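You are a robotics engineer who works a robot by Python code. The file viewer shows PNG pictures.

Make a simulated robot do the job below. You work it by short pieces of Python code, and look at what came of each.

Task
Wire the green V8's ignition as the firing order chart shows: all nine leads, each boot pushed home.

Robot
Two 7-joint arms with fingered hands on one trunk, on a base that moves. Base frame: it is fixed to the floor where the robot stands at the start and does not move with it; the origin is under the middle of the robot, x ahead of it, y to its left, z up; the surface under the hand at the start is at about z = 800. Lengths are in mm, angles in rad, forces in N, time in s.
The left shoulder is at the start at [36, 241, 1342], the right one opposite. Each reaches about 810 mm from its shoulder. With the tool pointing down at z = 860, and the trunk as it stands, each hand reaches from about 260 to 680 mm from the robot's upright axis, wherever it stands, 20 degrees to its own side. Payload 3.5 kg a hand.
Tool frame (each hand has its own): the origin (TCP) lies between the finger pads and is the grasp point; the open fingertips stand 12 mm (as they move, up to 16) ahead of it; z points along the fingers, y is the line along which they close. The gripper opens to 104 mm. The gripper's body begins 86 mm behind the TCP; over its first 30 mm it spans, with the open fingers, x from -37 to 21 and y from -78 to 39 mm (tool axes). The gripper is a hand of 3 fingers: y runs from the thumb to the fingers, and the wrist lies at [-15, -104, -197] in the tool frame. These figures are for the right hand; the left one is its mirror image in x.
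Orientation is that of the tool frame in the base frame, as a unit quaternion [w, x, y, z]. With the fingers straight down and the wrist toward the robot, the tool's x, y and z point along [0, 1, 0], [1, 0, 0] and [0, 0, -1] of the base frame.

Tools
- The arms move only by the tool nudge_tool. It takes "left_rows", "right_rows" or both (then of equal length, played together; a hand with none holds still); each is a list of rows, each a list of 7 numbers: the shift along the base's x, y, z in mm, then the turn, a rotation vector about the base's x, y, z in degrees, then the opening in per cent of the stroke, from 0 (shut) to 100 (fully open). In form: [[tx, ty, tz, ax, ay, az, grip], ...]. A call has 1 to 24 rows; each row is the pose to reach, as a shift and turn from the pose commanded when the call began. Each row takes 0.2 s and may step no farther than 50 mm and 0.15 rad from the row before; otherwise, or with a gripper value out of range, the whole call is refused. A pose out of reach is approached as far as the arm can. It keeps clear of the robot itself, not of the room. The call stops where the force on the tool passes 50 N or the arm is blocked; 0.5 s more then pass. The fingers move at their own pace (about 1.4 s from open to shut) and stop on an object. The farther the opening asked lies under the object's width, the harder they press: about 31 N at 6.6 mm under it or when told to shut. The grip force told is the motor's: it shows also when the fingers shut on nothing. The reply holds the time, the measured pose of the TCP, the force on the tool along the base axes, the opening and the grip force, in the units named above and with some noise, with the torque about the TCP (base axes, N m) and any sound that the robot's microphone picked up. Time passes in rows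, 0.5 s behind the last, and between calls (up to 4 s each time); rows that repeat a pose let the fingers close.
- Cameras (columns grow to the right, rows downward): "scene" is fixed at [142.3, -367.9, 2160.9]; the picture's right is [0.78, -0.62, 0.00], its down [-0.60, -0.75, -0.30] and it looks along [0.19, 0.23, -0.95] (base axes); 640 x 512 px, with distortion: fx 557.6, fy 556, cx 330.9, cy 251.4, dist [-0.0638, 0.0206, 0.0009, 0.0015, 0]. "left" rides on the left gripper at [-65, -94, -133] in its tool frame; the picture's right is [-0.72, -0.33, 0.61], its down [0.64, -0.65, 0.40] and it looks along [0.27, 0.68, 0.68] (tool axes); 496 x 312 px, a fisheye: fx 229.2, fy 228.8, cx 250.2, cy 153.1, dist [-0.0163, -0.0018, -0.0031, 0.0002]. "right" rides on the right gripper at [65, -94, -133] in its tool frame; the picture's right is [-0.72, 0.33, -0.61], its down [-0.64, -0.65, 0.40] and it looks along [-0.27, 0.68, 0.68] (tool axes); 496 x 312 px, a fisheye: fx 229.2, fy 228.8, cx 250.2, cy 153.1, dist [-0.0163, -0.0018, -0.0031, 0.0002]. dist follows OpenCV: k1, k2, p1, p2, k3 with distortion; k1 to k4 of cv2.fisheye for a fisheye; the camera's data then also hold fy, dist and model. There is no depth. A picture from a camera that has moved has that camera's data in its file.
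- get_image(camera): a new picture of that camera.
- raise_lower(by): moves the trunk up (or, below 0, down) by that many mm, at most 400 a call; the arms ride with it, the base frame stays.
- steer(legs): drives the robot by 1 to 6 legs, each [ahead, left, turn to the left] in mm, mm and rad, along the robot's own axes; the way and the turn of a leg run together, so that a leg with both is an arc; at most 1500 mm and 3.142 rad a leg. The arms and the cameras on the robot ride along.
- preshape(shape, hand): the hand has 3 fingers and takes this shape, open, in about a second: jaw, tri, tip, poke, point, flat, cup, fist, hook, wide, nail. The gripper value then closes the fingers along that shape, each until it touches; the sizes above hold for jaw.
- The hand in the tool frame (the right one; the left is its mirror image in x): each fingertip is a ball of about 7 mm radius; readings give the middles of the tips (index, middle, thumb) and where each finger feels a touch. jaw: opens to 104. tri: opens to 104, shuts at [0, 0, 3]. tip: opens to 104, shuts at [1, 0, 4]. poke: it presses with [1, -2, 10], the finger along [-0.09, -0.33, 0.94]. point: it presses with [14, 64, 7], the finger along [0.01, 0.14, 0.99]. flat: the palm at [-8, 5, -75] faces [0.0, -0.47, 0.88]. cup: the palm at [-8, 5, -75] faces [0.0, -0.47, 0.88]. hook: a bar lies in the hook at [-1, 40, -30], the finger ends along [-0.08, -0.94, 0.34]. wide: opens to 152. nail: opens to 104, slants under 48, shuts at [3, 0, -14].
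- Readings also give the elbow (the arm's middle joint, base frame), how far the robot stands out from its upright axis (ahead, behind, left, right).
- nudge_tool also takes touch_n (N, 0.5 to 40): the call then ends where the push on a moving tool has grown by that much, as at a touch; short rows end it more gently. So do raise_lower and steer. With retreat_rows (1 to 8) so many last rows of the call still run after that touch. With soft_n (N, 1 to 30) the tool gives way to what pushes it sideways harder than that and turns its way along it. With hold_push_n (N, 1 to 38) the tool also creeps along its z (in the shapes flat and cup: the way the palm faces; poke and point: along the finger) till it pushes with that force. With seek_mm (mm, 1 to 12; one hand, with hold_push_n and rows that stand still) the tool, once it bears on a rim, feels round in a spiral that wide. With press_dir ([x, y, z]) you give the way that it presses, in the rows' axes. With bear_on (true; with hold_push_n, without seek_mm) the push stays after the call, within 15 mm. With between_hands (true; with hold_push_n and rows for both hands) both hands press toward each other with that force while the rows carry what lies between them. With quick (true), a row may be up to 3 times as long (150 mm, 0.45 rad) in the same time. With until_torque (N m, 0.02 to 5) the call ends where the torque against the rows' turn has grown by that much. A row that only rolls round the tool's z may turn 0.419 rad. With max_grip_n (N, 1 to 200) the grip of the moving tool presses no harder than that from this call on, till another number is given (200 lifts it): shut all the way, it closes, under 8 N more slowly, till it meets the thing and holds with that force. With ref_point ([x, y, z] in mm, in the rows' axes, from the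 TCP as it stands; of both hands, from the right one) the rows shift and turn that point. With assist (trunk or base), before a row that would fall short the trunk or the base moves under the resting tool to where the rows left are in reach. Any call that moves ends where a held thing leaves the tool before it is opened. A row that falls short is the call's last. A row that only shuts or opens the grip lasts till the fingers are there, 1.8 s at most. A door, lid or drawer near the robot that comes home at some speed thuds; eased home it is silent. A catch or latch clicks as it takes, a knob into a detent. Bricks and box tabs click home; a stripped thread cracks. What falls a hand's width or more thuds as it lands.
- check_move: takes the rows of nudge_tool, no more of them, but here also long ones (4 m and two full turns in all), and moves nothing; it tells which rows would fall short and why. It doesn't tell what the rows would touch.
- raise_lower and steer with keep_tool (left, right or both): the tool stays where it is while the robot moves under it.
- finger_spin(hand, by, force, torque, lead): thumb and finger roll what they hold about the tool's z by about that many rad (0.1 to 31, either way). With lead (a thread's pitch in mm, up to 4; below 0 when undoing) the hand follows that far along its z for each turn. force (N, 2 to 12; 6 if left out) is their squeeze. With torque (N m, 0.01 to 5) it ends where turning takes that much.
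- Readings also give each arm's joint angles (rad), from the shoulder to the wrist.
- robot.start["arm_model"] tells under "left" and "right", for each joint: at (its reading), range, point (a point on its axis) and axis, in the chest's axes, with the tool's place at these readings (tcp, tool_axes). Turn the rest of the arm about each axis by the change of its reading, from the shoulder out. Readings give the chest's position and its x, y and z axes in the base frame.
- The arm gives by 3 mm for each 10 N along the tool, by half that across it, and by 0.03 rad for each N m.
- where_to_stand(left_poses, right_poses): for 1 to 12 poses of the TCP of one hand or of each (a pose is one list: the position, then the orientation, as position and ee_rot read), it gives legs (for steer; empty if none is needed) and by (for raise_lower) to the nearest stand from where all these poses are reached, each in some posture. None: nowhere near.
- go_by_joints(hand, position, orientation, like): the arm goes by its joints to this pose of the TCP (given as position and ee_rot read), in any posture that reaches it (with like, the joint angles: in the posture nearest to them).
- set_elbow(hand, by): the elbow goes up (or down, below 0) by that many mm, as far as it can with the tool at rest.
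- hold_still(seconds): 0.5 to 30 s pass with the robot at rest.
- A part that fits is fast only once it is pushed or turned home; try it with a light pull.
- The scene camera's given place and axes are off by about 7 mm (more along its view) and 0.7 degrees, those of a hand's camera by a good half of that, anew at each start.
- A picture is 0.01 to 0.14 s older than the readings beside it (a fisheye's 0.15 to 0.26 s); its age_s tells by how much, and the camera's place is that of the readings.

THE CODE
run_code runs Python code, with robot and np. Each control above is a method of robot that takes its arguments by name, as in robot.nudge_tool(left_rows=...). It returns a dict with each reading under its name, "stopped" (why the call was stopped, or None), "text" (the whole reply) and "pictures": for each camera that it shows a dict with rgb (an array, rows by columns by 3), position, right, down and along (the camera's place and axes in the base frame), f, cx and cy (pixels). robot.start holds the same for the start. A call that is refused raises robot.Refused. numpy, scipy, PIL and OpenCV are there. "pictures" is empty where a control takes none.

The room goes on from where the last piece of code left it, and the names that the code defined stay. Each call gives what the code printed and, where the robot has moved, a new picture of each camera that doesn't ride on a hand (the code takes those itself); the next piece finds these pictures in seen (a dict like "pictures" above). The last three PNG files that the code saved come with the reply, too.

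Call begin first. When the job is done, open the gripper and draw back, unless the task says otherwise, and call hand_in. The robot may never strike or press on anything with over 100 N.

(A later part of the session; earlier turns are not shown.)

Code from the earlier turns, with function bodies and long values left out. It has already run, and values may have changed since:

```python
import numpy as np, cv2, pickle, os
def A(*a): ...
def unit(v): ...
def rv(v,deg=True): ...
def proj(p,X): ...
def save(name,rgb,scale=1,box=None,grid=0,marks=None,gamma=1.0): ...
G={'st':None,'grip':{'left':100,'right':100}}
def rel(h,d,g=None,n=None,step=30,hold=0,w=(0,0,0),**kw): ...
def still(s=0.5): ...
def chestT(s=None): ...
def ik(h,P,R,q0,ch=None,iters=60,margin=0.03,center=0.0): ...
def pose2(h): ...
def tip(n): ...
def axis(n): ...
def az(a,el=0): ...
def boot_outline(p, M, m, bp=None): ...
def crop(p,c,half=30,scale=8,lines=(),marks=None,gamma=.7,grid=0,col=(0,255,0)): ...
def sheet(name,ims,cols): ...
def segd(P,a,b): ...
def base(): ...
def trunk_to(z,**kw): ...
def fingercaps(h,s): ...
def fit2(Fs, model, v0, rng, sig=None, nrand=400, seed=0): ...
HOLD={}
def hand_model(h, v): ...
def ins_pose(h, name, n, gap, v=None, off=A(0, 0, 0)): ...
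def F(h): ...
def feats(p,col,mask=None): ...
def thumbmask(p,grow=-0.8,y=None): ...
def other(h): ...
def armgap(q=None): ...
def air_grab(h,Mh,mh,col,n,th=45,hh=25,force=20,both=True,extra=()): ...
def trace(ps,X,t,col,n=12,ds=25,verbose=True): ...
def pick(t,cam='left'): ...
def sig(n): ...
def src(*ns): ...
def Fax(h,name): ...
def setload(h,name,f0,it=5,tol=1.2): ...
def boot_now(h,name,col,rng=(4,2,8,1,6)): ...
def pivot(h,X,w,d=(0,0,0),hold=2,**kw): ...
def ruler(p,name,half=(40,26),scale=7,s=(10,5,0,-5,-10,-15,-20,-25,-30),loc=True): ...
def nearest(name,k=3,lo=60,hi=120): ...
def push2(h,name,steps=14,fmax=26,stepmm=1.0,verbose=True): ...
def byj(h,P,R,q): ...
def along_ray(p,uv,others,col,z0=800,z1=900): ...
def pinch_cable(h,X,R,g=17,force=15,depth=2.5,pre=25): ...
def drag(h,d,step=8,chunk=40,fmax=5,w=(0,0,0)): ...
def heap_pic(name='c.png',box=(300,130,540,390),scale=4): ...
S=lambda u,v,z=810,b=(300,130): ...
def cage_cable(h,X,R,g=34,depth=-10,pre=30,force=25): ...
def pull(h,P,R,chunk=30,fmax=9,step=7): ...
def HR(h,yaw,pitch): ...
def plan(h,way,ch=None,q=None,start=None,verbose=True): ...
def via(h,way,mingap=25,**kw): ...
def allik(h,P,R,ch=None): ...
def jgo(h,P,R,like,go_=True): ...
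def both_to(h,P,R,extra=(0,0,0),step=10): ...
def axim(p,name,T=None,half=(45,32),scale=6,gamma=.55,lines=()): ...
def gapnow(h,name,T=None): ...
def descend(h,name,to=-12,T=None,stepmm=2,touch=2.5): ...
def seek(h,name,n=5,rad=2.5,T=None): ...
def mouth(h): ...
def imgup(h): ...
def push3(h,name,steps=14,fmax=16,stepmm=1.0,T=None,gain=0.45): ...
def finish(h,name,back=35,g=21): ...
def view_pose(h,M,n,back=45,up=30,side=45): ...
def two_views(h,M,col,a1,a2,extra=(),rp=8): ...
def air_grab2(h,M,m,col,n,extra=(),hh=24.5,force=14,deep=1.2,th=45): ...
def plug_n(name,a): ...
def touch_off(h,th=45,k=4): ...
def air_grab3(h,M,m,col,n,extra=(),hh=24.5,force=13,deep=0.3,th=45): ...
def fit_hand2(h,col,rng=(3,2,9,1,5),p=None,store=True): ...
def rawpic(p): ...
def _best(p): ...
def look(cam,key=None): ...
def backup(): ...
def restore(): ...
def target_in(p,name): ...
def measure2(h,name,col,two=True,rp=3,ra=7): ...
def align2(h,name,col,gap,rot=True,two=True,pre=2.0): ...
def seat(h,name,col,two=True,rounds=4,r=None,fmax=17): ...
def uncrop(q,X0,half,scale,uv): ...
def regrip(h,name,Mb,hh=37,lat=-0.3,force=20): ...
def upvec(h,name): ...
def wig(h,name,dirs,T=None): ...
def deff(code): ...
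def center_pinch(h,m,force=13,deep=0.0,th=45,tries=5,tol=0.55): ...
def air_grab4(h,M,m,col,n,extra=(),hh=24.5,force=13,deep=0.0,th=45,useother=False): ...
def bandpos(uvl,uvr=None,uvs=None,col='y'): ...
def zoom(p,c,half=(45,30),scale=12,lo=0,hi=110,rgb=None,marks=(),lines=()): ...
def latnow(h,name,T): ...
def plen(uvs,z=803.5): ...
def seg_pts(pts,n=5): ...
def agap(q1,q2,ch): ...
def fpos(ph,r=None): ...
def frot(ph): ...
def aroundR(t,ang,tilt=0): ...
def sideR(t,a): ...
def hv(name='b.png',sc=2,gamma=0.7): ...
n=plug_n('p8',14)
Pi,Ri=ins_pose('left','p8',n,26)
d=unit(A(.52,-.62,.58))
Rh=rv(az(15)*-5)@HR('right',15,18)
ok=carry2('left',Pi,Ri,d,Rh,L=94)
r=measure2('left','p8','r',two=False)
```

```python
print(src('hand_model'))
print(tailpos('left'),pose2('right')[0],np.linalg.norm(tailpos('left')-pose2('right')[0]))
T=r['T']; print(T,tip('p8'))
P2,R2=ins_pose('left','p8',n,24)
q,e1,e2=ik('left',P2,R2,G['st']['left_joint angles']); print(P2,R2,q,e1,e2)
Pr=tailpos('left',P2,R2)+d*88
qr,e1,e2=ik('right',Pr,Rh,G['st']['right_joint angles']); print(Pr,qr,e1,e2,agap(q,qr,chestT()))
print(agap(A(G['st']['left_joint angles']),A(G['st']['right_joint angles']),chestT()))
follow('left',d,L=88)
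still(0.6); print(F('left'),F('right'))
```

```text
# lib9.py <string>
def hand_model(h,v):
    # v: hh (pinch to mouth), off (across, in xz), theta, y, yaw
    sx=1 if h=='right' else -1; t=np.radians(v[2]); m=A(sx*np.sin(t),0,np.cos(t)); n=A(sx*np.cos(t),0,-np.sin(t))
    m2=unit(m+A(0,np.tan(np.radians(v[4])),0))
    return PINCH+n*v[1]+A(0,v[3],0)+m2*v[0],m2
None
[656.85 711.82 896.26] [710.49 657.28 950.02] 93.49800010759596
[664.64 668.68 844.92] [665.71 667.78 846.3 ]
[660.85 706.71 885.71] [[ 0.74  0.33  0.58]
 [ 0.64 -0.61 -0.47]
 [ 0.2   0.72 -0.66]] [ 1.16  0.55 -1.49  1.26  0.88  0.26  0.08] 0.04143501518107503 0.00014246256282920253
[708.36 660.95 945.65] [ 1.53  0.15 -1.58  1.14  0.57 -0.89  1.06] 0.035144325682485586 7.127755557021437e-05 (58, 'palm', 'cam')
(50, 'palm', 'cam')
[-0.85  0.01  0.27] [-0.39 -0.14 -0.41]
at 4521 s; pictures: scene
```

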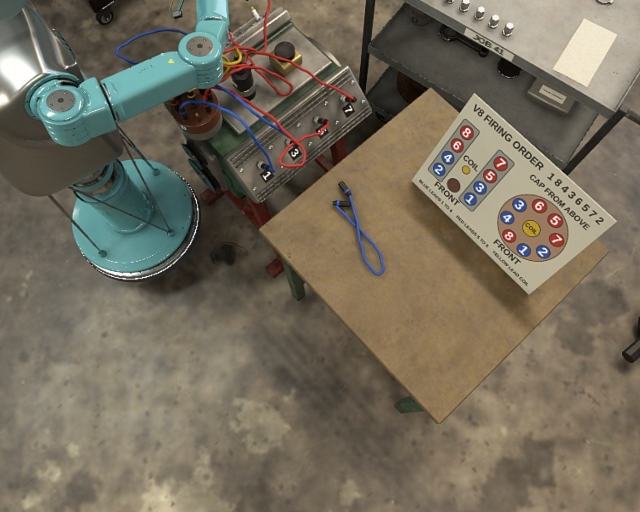

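```python
r=measure2('left','p8','r',two=False); T=r['T']
over2('left','p8',T,22,1.0,d,88,Rh)
r=measure2('left','p8','r',two=False); T=r['T']
ps=hv()
sheet('a.png',r['ims'],2)
print(G['st']['left_joint angles'],F('left'),F('right'))
```

```text
hold [29.1 -0.3 30.4  0.4 -1.4] score 30 | lat [9.1 0.1 0.5] gap 25.0 tilt 19.5 [(1, True)]  [0. 0. 0.]
[659. 704. 886.] [-0.1  1.1 -0.5] [704. 659. 948.] [-0.3 -0.3  1. ] w 7.9 d 88
[661. 707. 885.] [-0.8 -0.3 -0.8] [705. 659. 945.] [ 0.7 -0.5  0.1] w 7.9 d 88
[661. 704. 883.] [-0.2  0.2  0.5] [707. 659. 944.] [ 0.9 -2.  -1.1] w 7.9 d 88
[660. 707. 882.] [-1.4  0.1  1. ] [705. 661. 943.] [ 0.  -0.8 -0.1] w 9.3 d 88
hold [30.8 -0.1 29.7  0.2 -5. ] score 24 | lat [-0.7  2.2 -2.2] gap 19.0 tilt 3.7 [(1, True)]  [ 0. -0. -0.]
[1.278, 0.525, -1.689, 1.152, 0.71, 0.417, 0.333] [-1.19  0.51 -0.25] [ 0.08 -0.68 -0.09]
at 4525 s; pictures: scene, b.png, a.png
```

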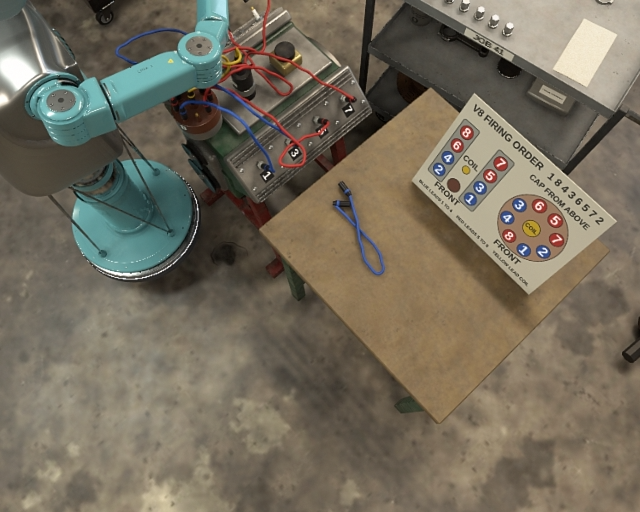

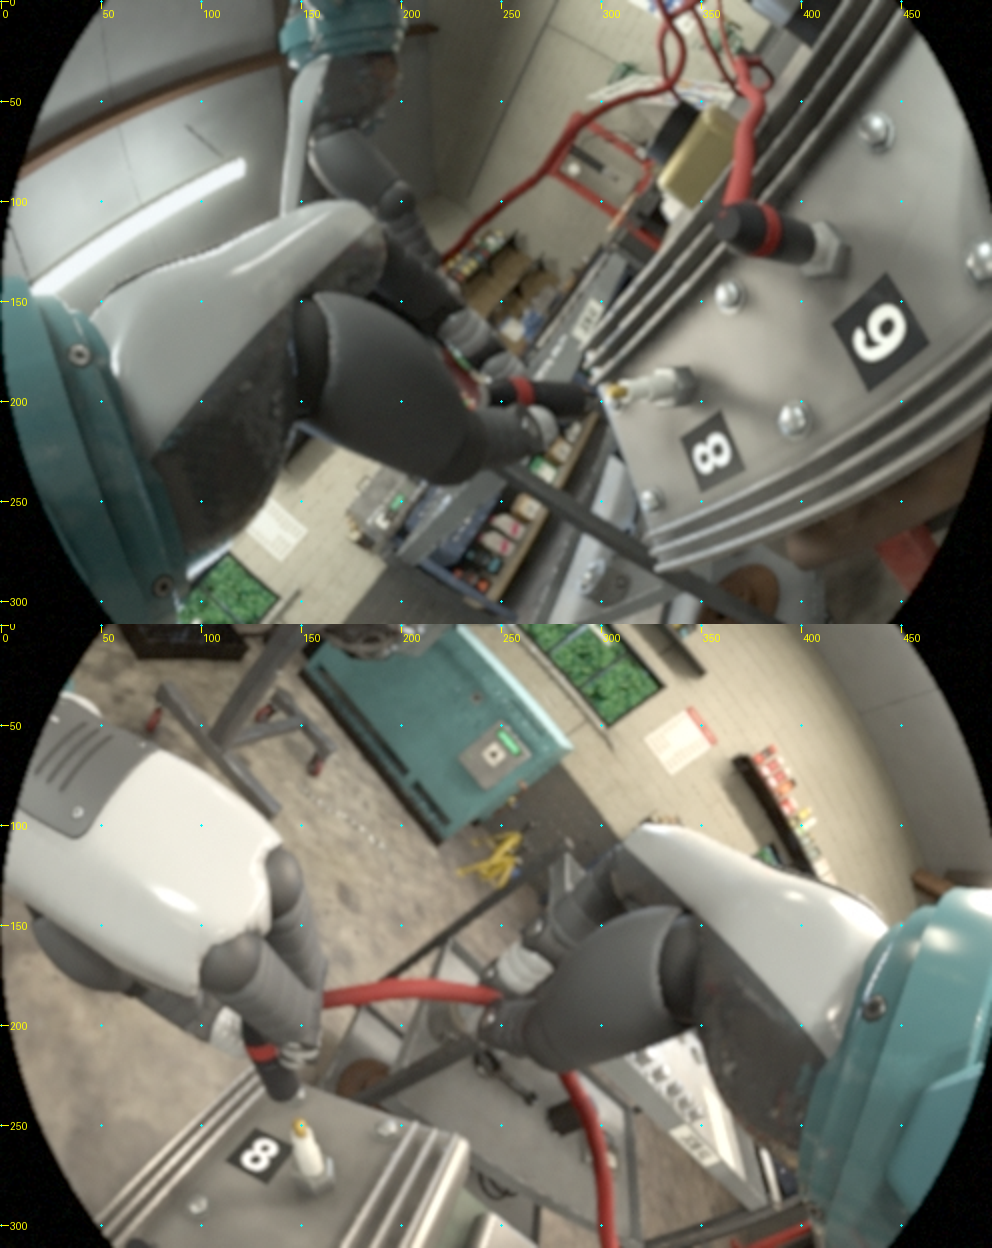

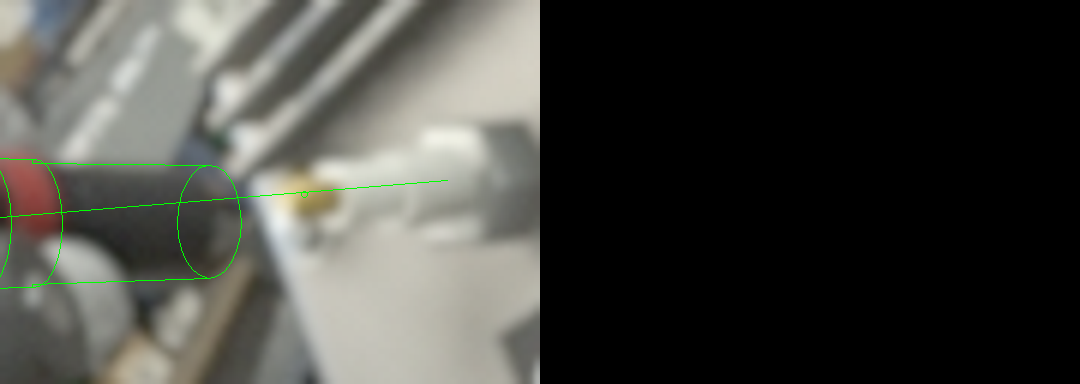

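```python
r=measure2('left','p8','r',two=True); T=r['T']
sheet('a.png',r['ims'],2)
print(G['st']['left_fingertips'],G['st']['left_grip_width'])
```

```text
hold [28.2  1.2 21.9 -1.  -0.5] score 23 | lat [-0.9  2.6 -2.7] gap 21.6 tilt 8.7 [(1, True), (1, True)] sin 0.94 [-1.7  2.1 -1.5]
[[-0.9, 11.1, 4.5], [7.6, -2.2, -57.2], [-0.6, -14.5, 3.1]] 9.8
at 4525 s; pictures: scene, a.png
```

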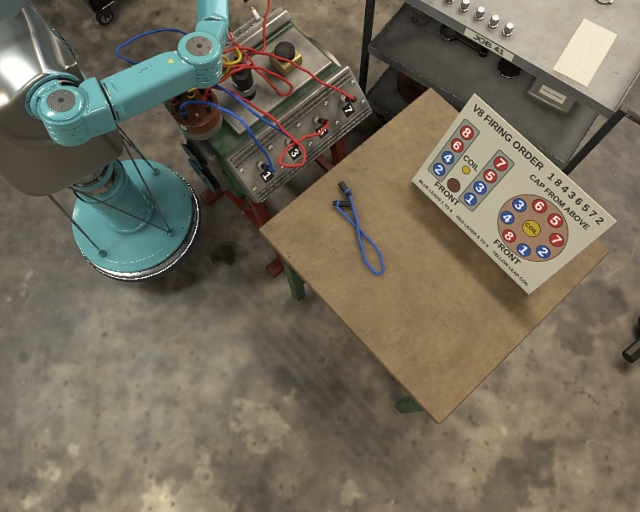

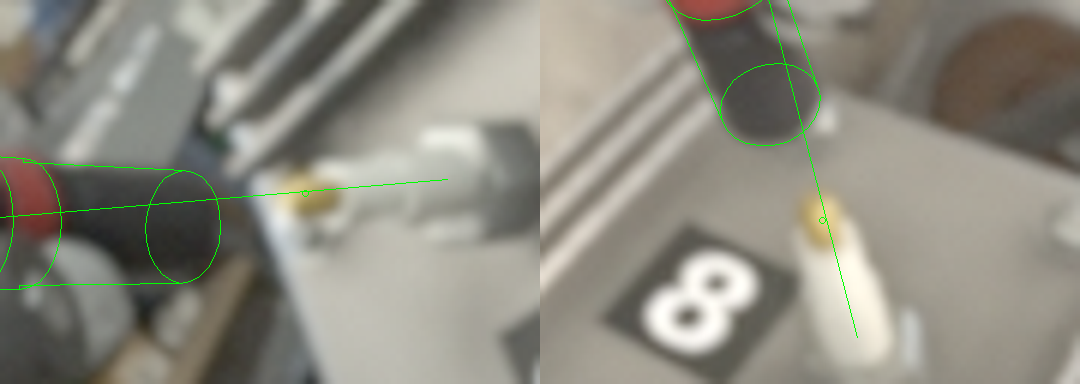

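```python
ps=r['ps']
sheet('a.png',[crop(ps[0],(255,190),60,6),crop(ps[1],(160,215),60,6)],2)
print(pose2('left'),tailpos('left'),pose2('right')[0],r['M'],r['m'],T)
```

```text
(array([659.81, 706.84, 882.46]), array([[ 0.8 ,  0.25,  0.54],
       [ 0.55, -0.66, -0.51],
       [ 0.23,  0.71, -0.67]])) [657.15 715.98 890.72] [704.99 660.52 943.05] [665.65 686.3  859.21] [ 0.2  -0.68 -0.71] [664.69 669.19 845.65]
at 4525 s; pictures: a.png
```

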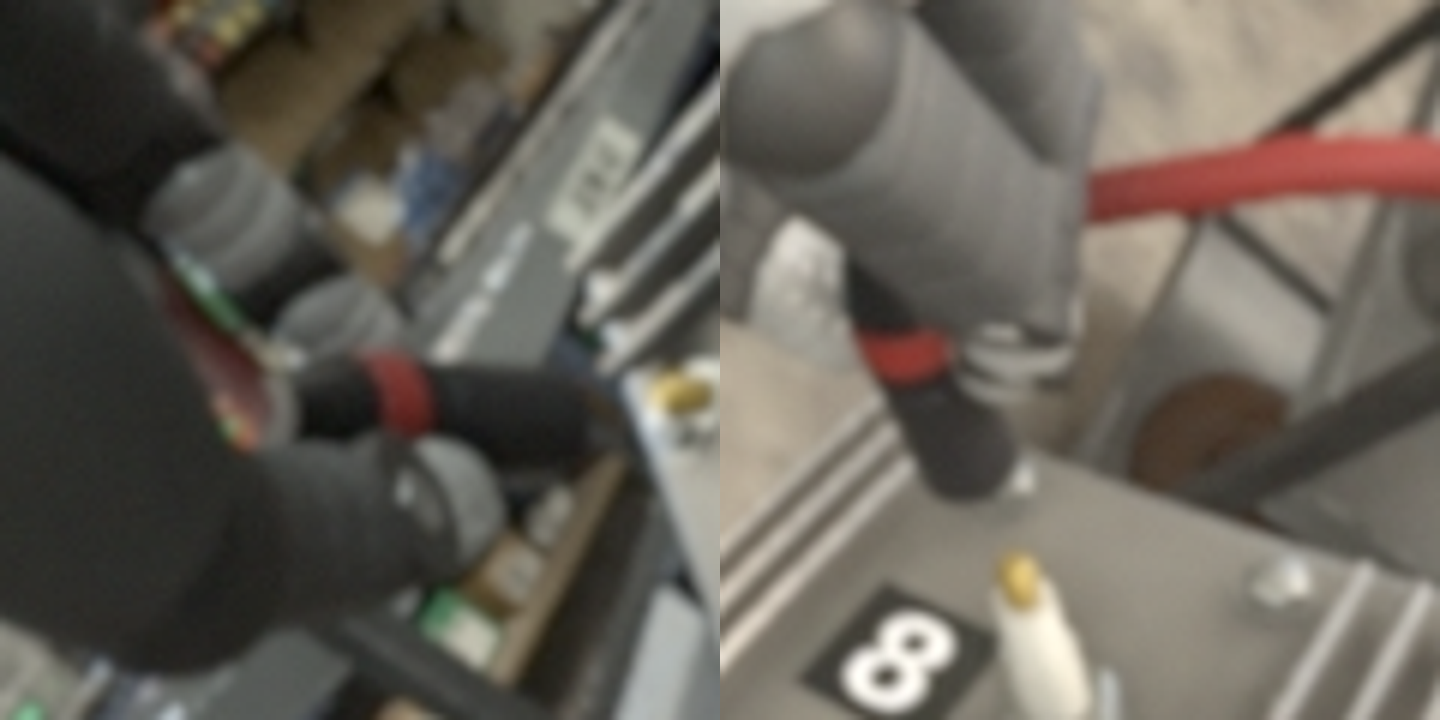

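```python
Rh2=rv(az(15)*-5)@HR('right',15,4)
qr,e1,e2=ik('right',pose2('right')[0]+A(0,-12,-12),Rh2,G['st']['right_joint angles']); print(qr,e1,e2,agap(A(G['st']['left_joint angles']),qr,chestT()))
if e1<1 and qr[3]>0.6:
    Rh=Rh2
    over2('left','p8',T,17,0.6,d,88,Rh)
    r=measure2('left','p8','r',two=True); T=r['T']
    sheet('a.png',r['ims'],2)
    print(G['st']['left_joint angles'],G['st']['right_joint angles'],F('left'),F('right'))
```

```text
[ 1.58  0.04 -1.58  0.87  0.96 -0.94  0.74] 0.01043359146073871 3.188590517148373e-05 (62, 'palm', 'cam')
[659. 703. 882.] [-0.7  0.9  0.1] [705. 659. 941.] [ 0.2 -1.3 -0.6] w 10.2 d 88
[661. 705. 881.] [-1.1  0.9  0. ] [705. 658. 940.] [ 0.6  0.5 -0.2] w 10.2 d 89
[660. 701. 881.] [-0.9  0.3 -0.7] [704. 658. 940.] [ 0.2 -0.9  0.5] w 10.2 d 86
hold [27.6  1.9 17.5 -1.   0.4] score 19 | lat [-1.6  0.2 -0.3] gap 17.1 tilt 7.7 [(1, True), (1, True)] sin 0.99 [-1.7  1.  -1. ]
[1.36, 0.466, -1.834, 1.037, 0.663, 0.538, 0.538] [1.574, 0.01, -1.522, 0.843, 0.927, -0.981, 0.709] [-0.99  0.4  -0.09] [ 0.17 -0.82 -0.05]
at 4528 s; pictures: scene, a.png
```

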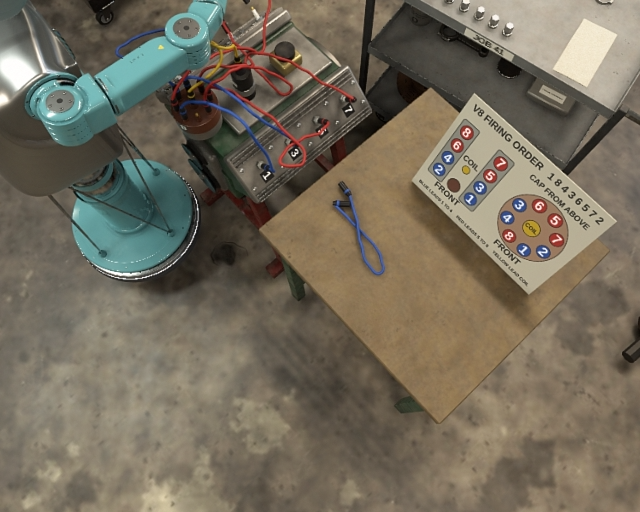

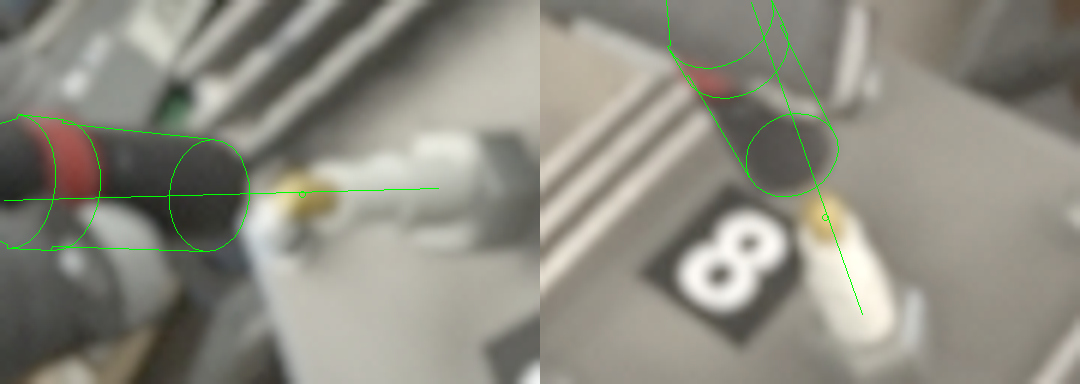

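```python
over2('left','p8',T,9,0.0,d,88,Rh)
r=measure2('left','p8','r',two=True); T=r['T']
sheet('a.png',r['ims'],2)
print(G['st']['left_joint angles'],G['st']['right_joint angles'],F('left'),F('right'),r['m'])
```

```text
[661. 697. 873.] [-0.9  0.6  0.3] [705. 651. 934.] [0.5 0.2 0. ] w 9.7 d 90
hold [26.4  2.6  8.5 -0.6  2.3] score 20 | lat [ 2.4  1.2 -1. ] gap 10.5 tilt 16.5 [(1, True), (1, True)] sin 0.99 [-1.2  1.2 -0.8]
[1.344, 0.443, -1.833, 1.004, 0.661, 0.548, 0.536] [1.562, 0.031, -1.524, 0.862, 0.916, -0.972, 0.714] [-0.54  0.76  0.05] [ 0.13 -0.9   0.23] [ 0.33 -0.65 -0.68]
at 4530 s; pictures: scene, a.png
```

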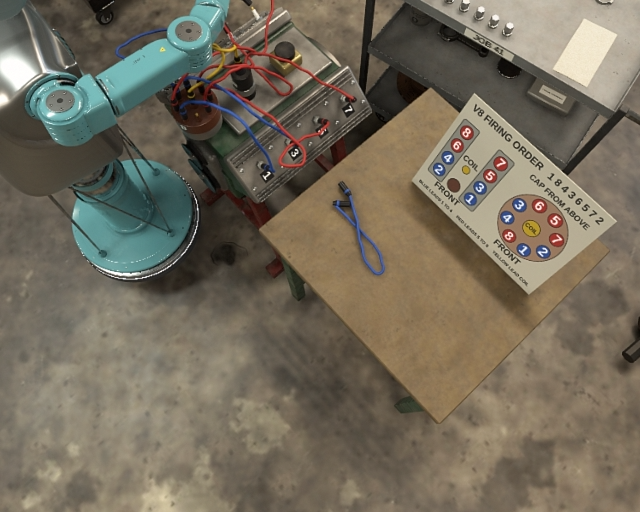

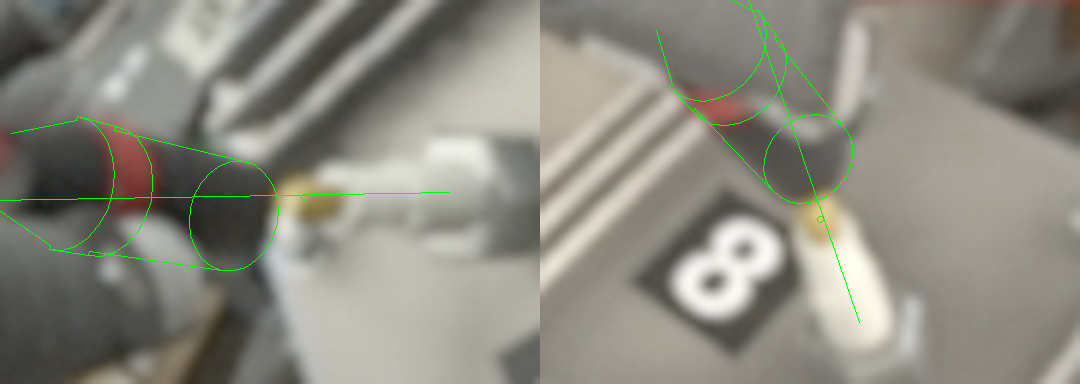

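```python
rel('right',(12,3,-3),step=5,hold=2)
r=measure2('left','p8','r',two=True); T=r['T']
print(F('left'),F('right'),r['m'],np.linalg.norm(tailpos('left')-pose2('right')[0]),G['st']['right_joint angles'])
ps=r['ps']
sheet('a.png',r['ims'],2)
sheet('b.png',[crop(ps[0],(255,190),60,6),crop(ps[1],(190,205),80,4.5)],2)
```

```text
hold [26.7  2.6  5.4 -0.1 -0.8] score 17 | lat [ 4.   2.2 -2. ] gap 10.2 tilt 19.1 [(1, True), (1, True)] sin 1.00 [-1.1  0.2 -0.5]
[ 0.3  -0.18  0.96] [-0.69  0.41 -0.92] [ 0.37 -0.6  -0.71] 92.87791868195717 [1.557, -0.038, -1.508, 0.714, 0.946, -0.929, 0.632]
at 4532 s; pictures: scene, a.png, b.png
```

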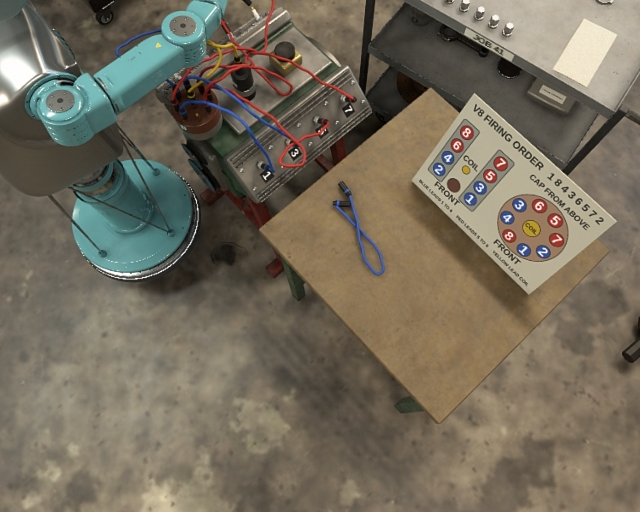

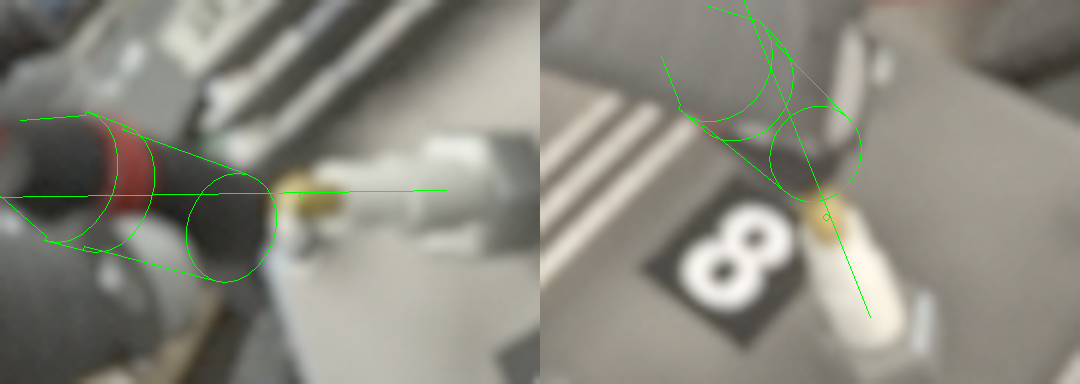

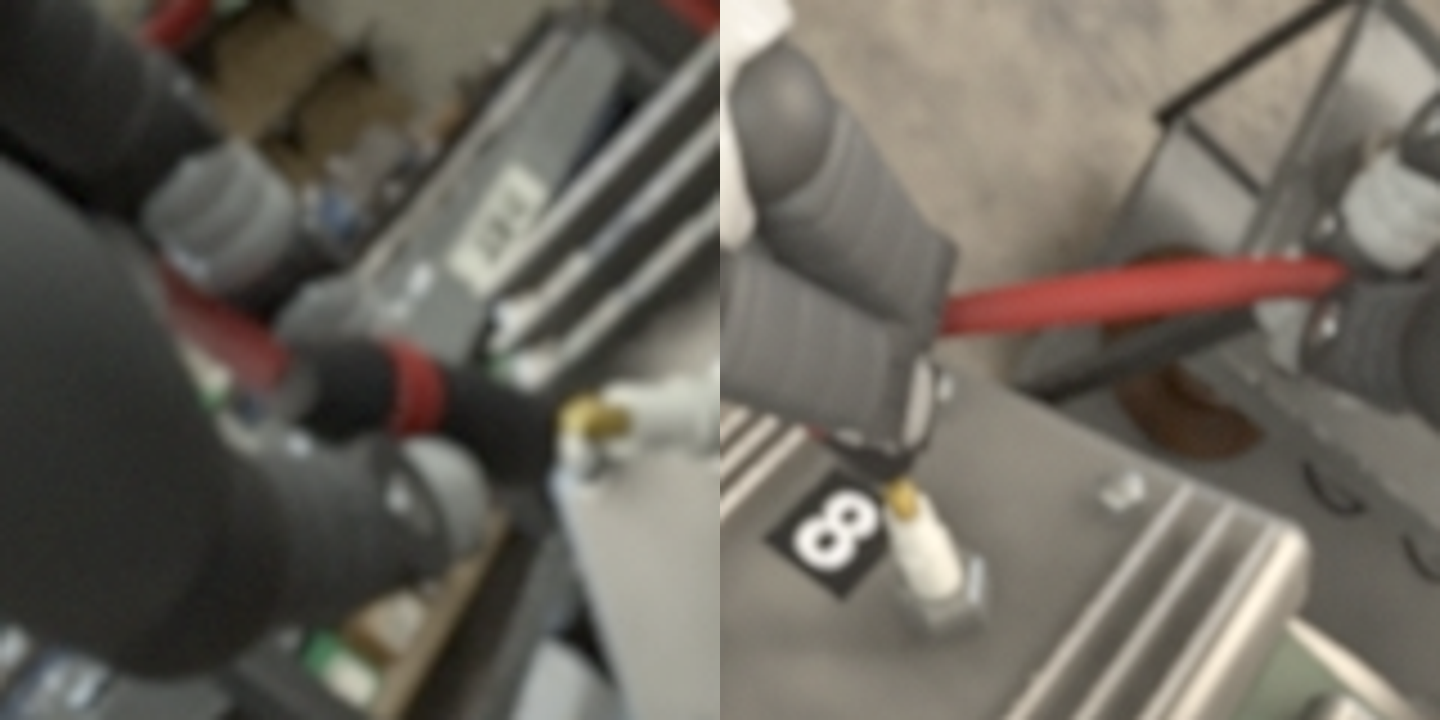

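```python
def transport(v,a,b):
    k=np.cross(a,b); s=np.linalg.norm(k)
    return rv(np.degrees(np.arctan2(s,a@b))*k/max(s,1e-9))@v
def eqm(Rh_,d_):
    return transport(Rh_[:,2],-Rh_[:,0],unit(d_))
Pr,Rr=pose2('right'); print(Rr,eqm(Rr,Pr-tailpos('left')),r['m'])
ql=A(G['st']['left_joint angles']); ch=chestT()
tl=tip('p8')+axis('p8')*54
for dx in (.55,.4,.25,.1):
  for yaw in (15,0,-15):
    for pit in (4,-6,-14):
        d_=unit(A(dx,-.64,.6)); Rh_=rv(az(yaw)*-5)@HR('right',yaw,pit)
        q,e1,e2=ik('right',tl+d_*88,Rh_,G['st']['right_joint angles'])
        if e1<1 and q[3]>0.55: print(dx,yaw,pit,eqm(Rh_,d_).round(2),q.round(2),agap(ql,q,ch))
```

```text
[[-0.26  0.96  0.09]
 [ 0.96  0.26 -0.07]
 [-0.09  0.07 -0.99]] [ 0.31 -0.43 -0.85] [ 0.37 -0.6  -0.71]
0.55 15 4 [ 0.31 -0.5  -0.81] [ 1.56  0.01 -1.52  0.81  0.93 -0.96  0.68] (72, 'palm', 'cam')
0.55 0 4 [ 0.22 -0.56 -0.8 ] [ 1.58 -0.09 -1.55  0.71  0.84 -1.08  0.95] (62, 'palm', 'cam')
0.4 15 4 [ 0.29 -0.55 -0.78] [ 1.57  0.07 -1.53  0.93  0.91 -1.    0.74] (75, 'palm', 'palm')
0.4 0 4 [ 0.2  -0.6  -0.77] [ 1.59 -0.03 -1.56  0.84  0.82 -1.13  1.01] (69, 'palm', 'cam')
0.4 -15 4 [ 0.1  -0.65 -0.76] [ 1.59 -0.18 -1.56  0.62  0.78 -1.25  1.18] (64, 'palm', 'cam')
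0.25 15 4 [ 0.26 -0.6  -0.75] [ 1.58  0.12 -1.54  1.05  0.89 -1.03  0.81] (74, 'palm', 'palm')
0.25 15 -6 [ 0.1  -0.66 -0.74] [ 1.6  -0.04 -1.47  0.71  1.08 -1.12  0.54] (77, 'palm', 'palm')
0.25 0 4 [ 0.16 -0.64 -0.75] [ 1.59  0.03 -1.56  0.97  0.81 -1.18  1.07] (74, 'palm', 'palm')
0.25 0 -6 [-0.01 -0.69 -0.73] [ 1.61 -0.13 -1.49  0.61  0.99 -1.21  0.79] (80, 'palm', 'palm')
0.25 -15 4 [ 0.05 -0.67 -0.74] [ 1.59 -0.1  -1.57  0.8   0.77 -1.31  1.25] (70, 'palm', 'cam')
0.1 15 4 [ 0.22 -0.65 -0.73] [ 1.58  0.16 -1.54  1.16  0.86 -1.07  0.86] (70, 'palm', 'palm')
0.1 15 -6 [ 0.05 -0.68 -0.73] [ 1.6   0.03 -1.48  0.87  1.05 -1.16  0.63] (72, 'palm', 'palm')
0.1 0 4 [ 0.11 -0.67 -0.73] [ 1.59  0.07 -1.57  1.09  0.79 -1.23  1.12] (72, 'palm', 'palm')
0.1 0 -6 [-0.06 -0.69 -0.72] [ 1.61 -0.04 -1.5   0.8   0.97 -1.26  0.89] (77, 'palm', 'palm')
0.1 -15 4 [-0.01 -0.68 -0.73] [ 1.59 -0.05 -1.57  0.93  0.76 -1.37  1.31] (71, 'palm', 'palm')
0.1 -15 -6 [-0.18 -0.69 -0.7 ] [ 1.61 -0.15 -1.5   0.64  0.93 -1.35  1.09] (78, 'palm', 'palm')
at 4532 s; pictures: none, as the robot has not moved
```

```python
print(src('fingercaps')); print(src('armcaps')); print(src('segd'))
def handcaps(h,P,R):
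    C=[(P+R@a,P+R@b,rr) for a,b,rr in fingercaps(h,G['st'])]
    return C
def segseg(a,b,c,d_):
    t=np.linspace(0,1,15)[:,None]; return segd(a+(b-a)*t,c,d_).min()
def fgap(PL,RL,PR,RR):
    return min(segseg(a,b,c,e)-r1-r2 for a,b,r1 in handcaps('left',PL,RL) for c,e,r2 in handcaps('right',PR,RR))
PL,RL=pose2('left')
print([(a.round(),b.round(),rr) for a,b,rr in fingercaps('left',G['st'])])
print(fgap(PL,RL,Pr,Rr))
for dx in (.4,.3,.2):
  for yaw,pit in ((0,0),(-8,0),(0,-4)):
        d_=unit(A(dx,-.68,.56)); Rh_=rv(az(yaw)*-5)@HR('right',yaw,pit)
        P_=tailpos('left')+d_*89
        q,e1,e2=ik('right',P_,Rh_,G['st']['right_joint angles'])
        print(dx,yaw,pit,P_.round(),eqm(Rh_,d_).round(2),q.round(2),round(fgap(PL,RL,P_,Rh_)))
```

```text
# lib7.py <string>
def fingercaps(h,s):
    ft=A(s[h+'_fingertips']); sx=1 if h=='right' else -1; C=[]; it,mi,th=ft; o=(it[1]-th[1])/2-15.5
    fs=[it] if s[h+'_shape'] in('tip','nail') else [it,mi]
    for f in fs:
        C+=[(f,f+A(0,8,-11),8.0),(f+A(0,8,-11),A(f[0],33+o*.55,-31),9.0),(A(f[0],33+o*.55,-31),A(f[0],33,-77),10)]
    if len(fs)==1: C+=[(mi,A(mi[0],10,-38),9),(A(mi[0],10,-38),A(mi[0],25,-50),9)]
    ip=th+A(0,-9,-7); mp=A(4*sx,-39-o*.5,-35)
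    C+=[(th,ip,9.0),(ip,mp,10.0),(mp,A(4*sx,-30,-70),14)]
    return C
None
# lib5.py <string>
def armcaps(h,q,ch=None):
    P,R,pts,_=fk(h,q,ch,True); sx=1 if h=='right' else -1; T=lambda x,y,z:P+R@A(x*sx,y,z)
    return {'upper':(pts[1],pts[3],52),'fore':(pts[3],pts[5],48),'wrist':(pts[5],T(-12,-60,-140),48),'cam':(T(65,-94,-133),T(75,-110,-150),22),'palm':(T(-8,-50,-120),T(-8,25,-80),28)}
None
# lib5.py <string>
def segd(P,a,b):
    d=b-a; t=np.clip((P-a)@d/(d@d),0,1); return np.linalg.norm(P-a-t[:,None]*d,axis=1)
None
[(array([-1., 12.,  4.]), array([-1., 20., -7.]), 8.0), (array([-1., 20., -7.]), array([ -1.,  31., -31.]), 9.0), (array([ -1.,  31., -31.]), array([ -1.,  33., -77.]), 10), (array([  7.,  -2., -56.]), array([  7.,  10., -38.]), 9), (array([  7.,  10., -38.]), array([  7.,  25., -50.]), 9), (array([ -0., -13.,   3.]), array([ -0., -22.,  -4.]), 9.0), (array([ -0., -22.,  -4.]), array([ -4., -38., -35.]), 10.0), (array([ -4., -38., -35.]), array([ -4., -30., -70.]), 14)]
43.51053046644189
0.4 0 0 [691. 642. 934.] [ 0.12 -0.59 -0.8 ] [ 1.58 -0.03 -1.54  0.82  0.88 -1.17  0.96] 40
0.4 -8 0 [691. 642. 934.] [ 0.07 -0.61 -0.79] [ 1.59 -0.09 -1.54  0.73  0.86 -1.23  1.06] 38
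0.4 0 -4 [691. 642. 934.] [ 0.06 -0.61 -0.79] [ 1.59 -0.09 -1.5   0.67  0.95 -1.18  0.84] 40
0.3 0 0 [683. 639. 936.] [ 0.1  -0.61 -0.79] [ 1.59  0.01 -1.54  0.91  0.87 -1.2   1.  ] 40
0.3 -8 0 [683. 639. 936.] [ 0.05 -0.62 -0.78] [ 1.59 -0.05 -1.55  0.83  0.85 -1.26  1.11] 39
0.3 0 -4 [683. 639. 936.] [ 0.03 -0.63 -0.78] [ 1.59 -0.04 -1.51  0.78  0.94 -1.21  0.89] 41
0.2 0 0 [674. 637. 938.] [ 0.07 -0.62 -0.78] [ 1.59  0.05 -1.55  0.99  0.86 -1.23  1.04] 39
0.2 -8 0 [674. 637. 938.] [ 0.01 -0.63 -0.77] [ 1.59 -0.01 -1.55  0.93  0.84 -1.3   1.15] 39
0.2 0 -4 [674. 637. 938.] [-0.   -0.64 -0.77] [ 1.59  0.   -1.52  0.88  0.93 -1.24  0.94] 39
at 4532 s; pictures: none, as the robot has not moved
```

```python
relboth('left',axis('p8')*6)
d=unit(A(.25,-.68,.58)); Rh=rv(az(-5)*-5)@HR('right',-5,-4)
PL,RL=pose2('left')
ok=carry2('left',PL,RL,d,Rh,L=88,chunk=12,ach=8)
still(1.0)
r=measure2('left','p8','r',two=True); T=r['T']
print(F('left'),F('right'),r['m'],G['st']['right_joint angles'])
ps=r['ps']
sheet('a.png',r['ims'],2)
sheet('b.png',[crop(ps[0],(255,190),60,6),crop(ps[1],(190,205),80,4.5)],2)
```

```text
[660. 700. 878.] [-0.4 -0.8  1. ] [703. 654. 939.] [ 1.1 -1.4  0.1] w 10.6 d 89
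[661. 701. 879.] [-0.5  1.3 -0.4] [689. 647. 939.] [ 0.5 -0.1 -0.9] w 10.5 d 87
[661. 698. 876.] [-0.3 -0.8  1.4] [676. 644. 942.] [-0.1  1.3 -1.3] w 9.9 d 86
hold [28.7  3.  16.   0.8  2.1] score 14 | lat [-1.5 -0.8  0.6] gap 11.4 tilt 9.4 [(1, True), (1, True)] sin 1.00 [-2.5 -1.  -0.6]
[-0.74 -1.19  2.01] [ 0.9   1.55 -1.64] [ 0.21 -0.7  -0.68] [1.618, -0.056, -1.546, 0.801, 0.951, -1.267, 1.012]
at 4539 s; pictures: scene, a.png, b.png
```

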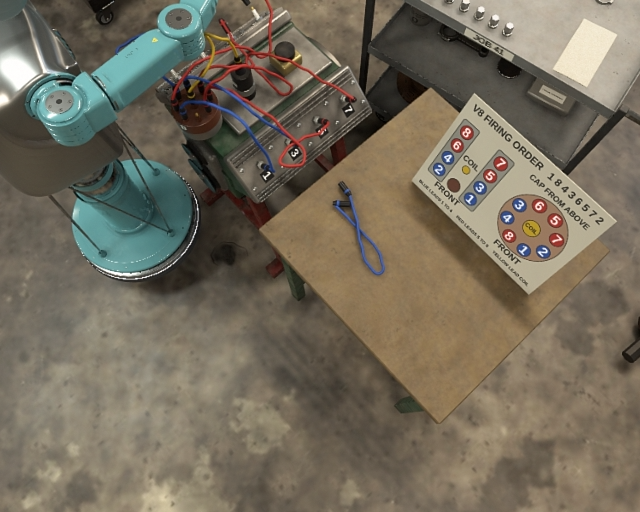

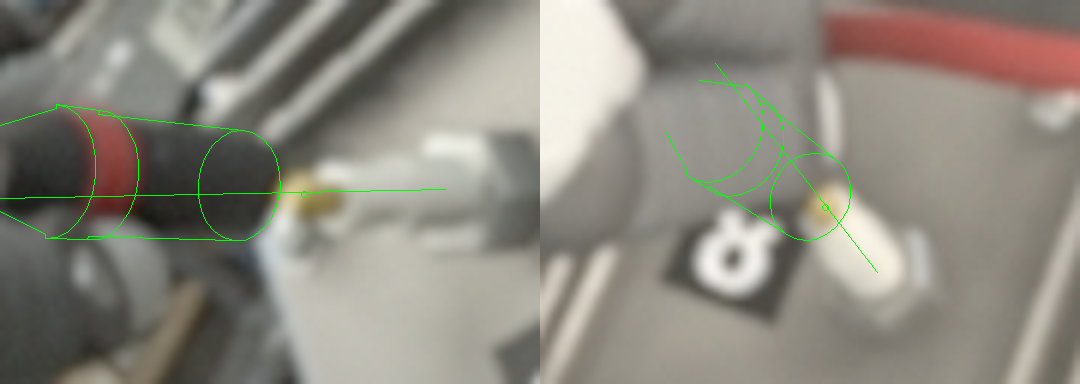

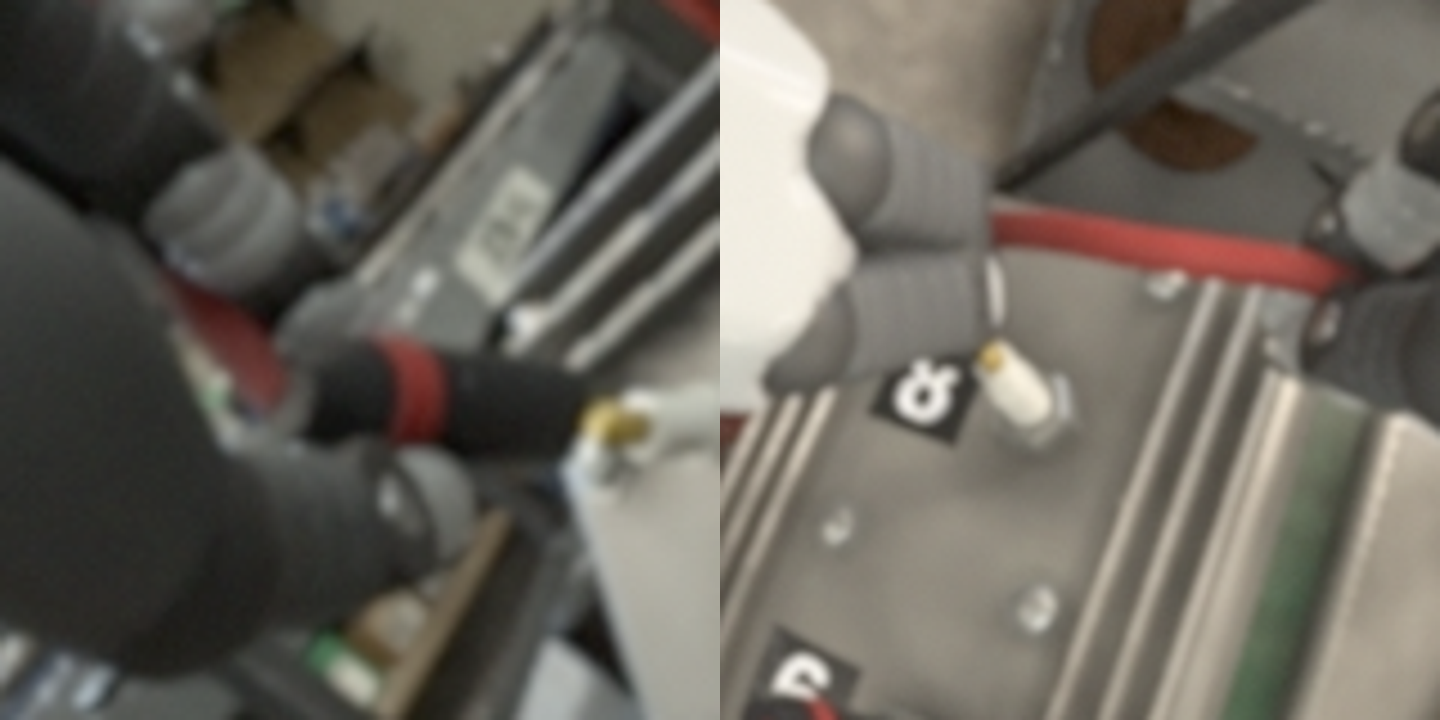

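```python
rel('right',-d*4,hold=2)
still(0.8)
r=measure2('left','p8','r',two=False); T=r['T']
print(F('left'),F('right'),r['m'],T,G['st']['left_fingertips'])
ps=r['ps']
sheet('a.png',r['ims'],1)
```

```text
hold [30.4  1.5 18.9  0.7  4.9] score 27 | lat [ 1.9 -2.3  2.4] gap 9.7 tilt 8.5 [(1, True)]  [-0. -0.  0.]
[-1.19  1.75  0.04] [ 1.3  -1.19  0.97] [ 0.18 -0.75 -0.64] [665.48 669.67 845.81] [[-0.3, 10.8, 4.2], [8.6, -2.8, -56.6], [2.0, -12.4, 3.0]]
at 4541 s; pictures: scene, a.png
```

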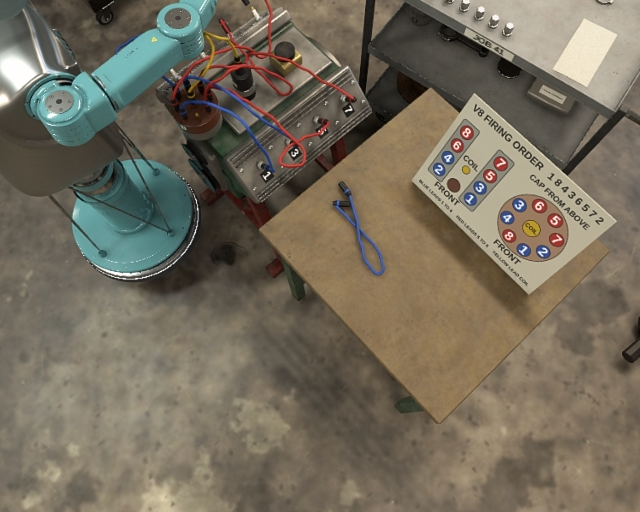

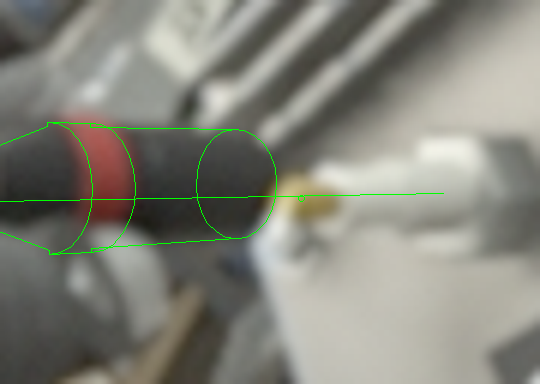

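```python
rel('right',d*1.8,hold=2)
HOLD['left']=A(28.3,2.0,19,-0.6,0.5)
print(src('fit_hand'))
o=look2('left','p8',T,'r',fit=True,rng=(3,2,10,0.3,1.5),oth=True)
print(HOLD['left'],F('left'),F('right'),G['st']['left_fingertips'])
```

```text
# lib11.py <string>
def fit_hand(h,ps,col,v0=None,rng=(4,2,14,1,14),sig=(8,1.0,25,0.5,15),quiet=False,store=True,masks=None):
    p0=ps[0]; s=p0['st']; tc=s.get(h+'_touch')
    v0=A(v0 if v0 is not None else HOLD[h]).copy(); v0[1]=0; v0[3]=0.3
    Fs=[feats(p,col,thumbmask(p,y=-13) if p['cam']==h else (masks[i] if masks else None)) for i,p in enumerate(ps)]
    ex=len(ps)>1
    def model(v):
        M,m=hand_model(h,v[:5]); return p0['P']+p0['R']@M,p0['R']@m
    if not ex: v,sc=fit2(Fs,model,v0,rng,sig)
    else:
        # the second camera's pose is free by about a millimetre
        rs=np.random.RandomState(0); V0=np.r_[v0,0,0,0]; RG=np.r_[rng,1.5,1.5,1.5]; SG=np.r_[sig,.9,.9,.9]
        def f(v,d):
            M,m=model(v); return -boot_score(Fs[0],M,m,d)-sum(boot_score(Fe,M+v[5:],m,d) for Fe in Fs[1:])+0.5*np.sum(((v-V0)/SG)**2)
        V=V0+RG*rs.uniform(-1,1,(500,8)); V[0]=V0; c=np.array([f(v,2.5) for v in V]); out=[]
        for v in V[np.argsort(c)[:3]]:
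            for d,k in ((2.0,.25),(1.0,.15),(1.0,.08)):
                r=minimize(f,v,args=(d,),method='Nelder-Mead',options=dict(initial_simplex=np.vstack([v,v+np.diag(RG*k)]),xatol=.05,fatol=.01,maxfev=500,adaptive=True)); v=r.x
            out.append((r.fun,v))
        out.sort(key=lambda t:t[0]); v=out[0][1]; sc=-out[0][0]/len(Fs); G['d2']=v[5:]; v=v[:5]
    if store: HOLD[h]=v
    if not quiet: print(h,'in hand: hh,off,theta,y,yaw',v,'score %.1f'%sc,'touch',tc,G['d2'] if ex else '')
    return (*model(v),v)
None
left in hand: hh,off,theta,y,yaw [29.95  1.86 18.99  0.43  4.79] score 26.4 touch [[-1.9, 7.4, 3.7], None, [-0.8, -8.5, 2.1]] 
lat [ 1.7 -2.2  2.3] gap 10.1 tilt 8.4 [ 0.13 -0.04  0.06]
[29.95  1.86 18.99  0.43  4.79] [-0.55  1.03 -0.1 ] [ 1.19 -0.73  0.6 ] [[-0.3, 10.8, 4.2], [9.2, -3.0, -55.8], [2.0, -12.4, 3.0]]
at 4543 s; pictures: scene, a.png
```

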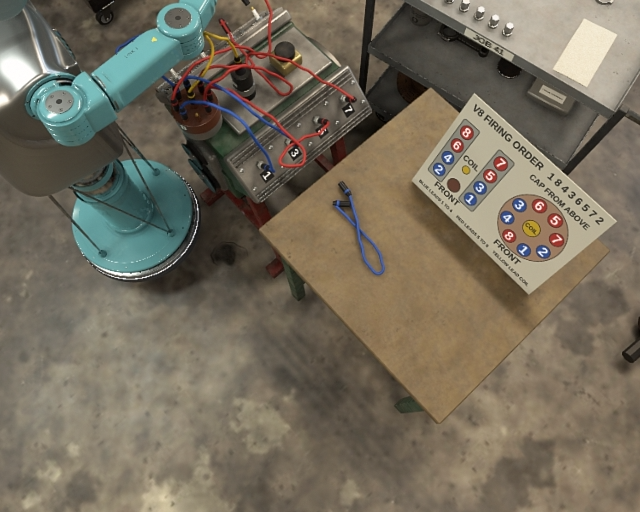

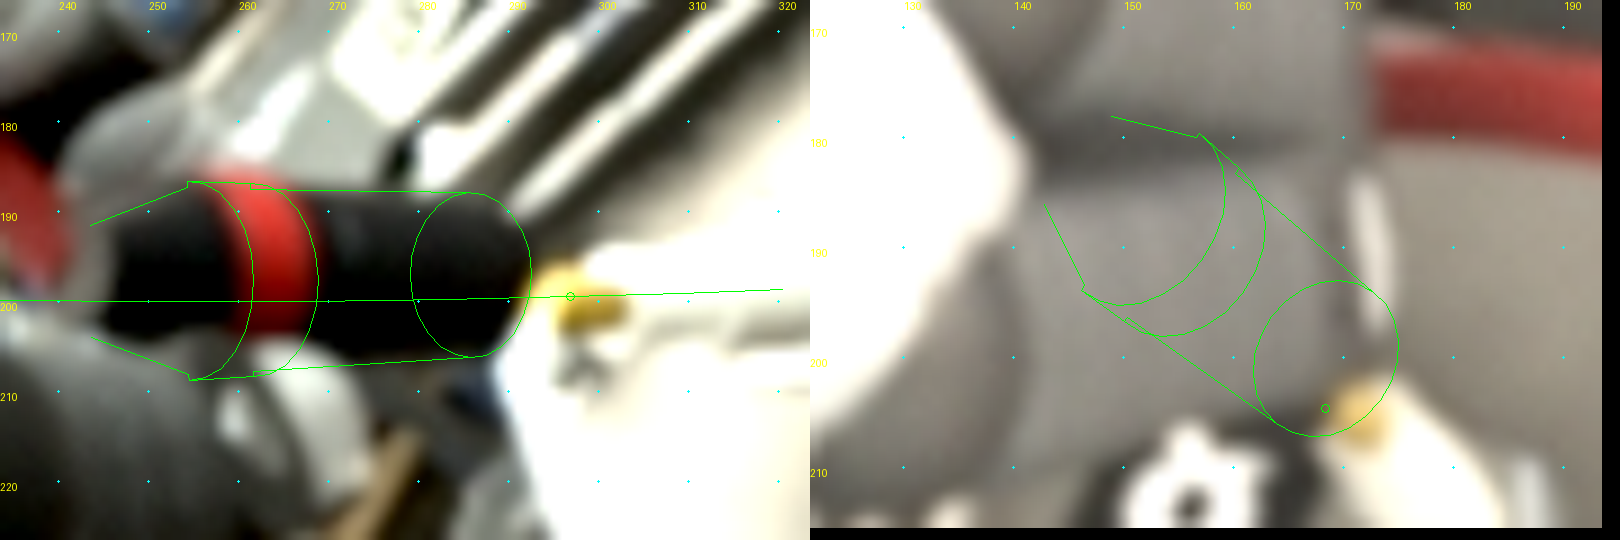

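```python
def fit_plane(h,name,T,col,y=-0.7,yaw=0.3,ps=None):
    p=ps or look(h); Fe=feats(p,col,thumbmask(p,y=-13))
    def model(v):
        M,m=hand_model(h,A(v[0],v[1],v[2],y,yaw)); return p['P']+p['R']@M,p['R']@m
    v,sc=fit2([Fe],model,HOLD[h][:3].copy(),(3,2,10),(8,2,25))
    M,m=model(v); ax=axis(name); e=M-T; 
    print('fit',np.round(v,1),'score %.1f'%sc,'lat',(e-ax*(e@ax)).round(1),'gap %.1f'%(e@ax),'tilt %.1f'%np.degrees(np.arccos(-m@ax)),m.round(2))
    return A(v[0],v[1],v[2],y,yaw),M,m,p
still(0.5)
pl=look('left'); pr=look('right')
for y_,yw in ((-0.7,-3),(-0.7,0.3),(-0.7,3)):
    v,M,m,p=fit_plane('left','p8',T,'r',y_,yw,pl)
v,M,m,p=fit_plane('left','p8',T,'r',-0.7,0.3,pl)
PL,RL=pose2('left'); ft=A(G['st']['left_fingertips'])
mk=[(*proj(pr,PL+RL@f)[0],str(i)) for i,f in enumerate(ft)]+[(*proj(pr,T)[0],'T')]
sheet('a.png',[crop(pl,proj(pl,M)[0],40,8,lines=boot_outline(pl,M,m)),crop(pr,proj(pr,M)[0],40,8,lines=boot_outline(pr,M,m),marks=mk)],2)
```

```text
fit [26.1  4.5 16.2] score 19.7 lat [-1.4  1.  -1.1] gap 13.4 tilt 9.1 [ 0.19 -0.64 -0.74]
fit [26.4  4.7 17.4] score 23.7 lat [-1.7 -0.1  0. ] gap 13.1 tilt 7.8 [ 0.18 -0.69 -0.7 ]
fit [27.4  4.1 18.2] score 25.6 lat [-1.1 -1.   0.9] gap 12.3 tilt 8.0 [ 0.18 -0.72 -0.67]
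fit [26.4  4.7 17.4] score 23.7 lat [-1.7 -0.1  0. ] gap 13.1 tilt 7.8 [ 0.18 -0.69 -0.7 ]
at 4544 s; pictures: scene, a.png
```

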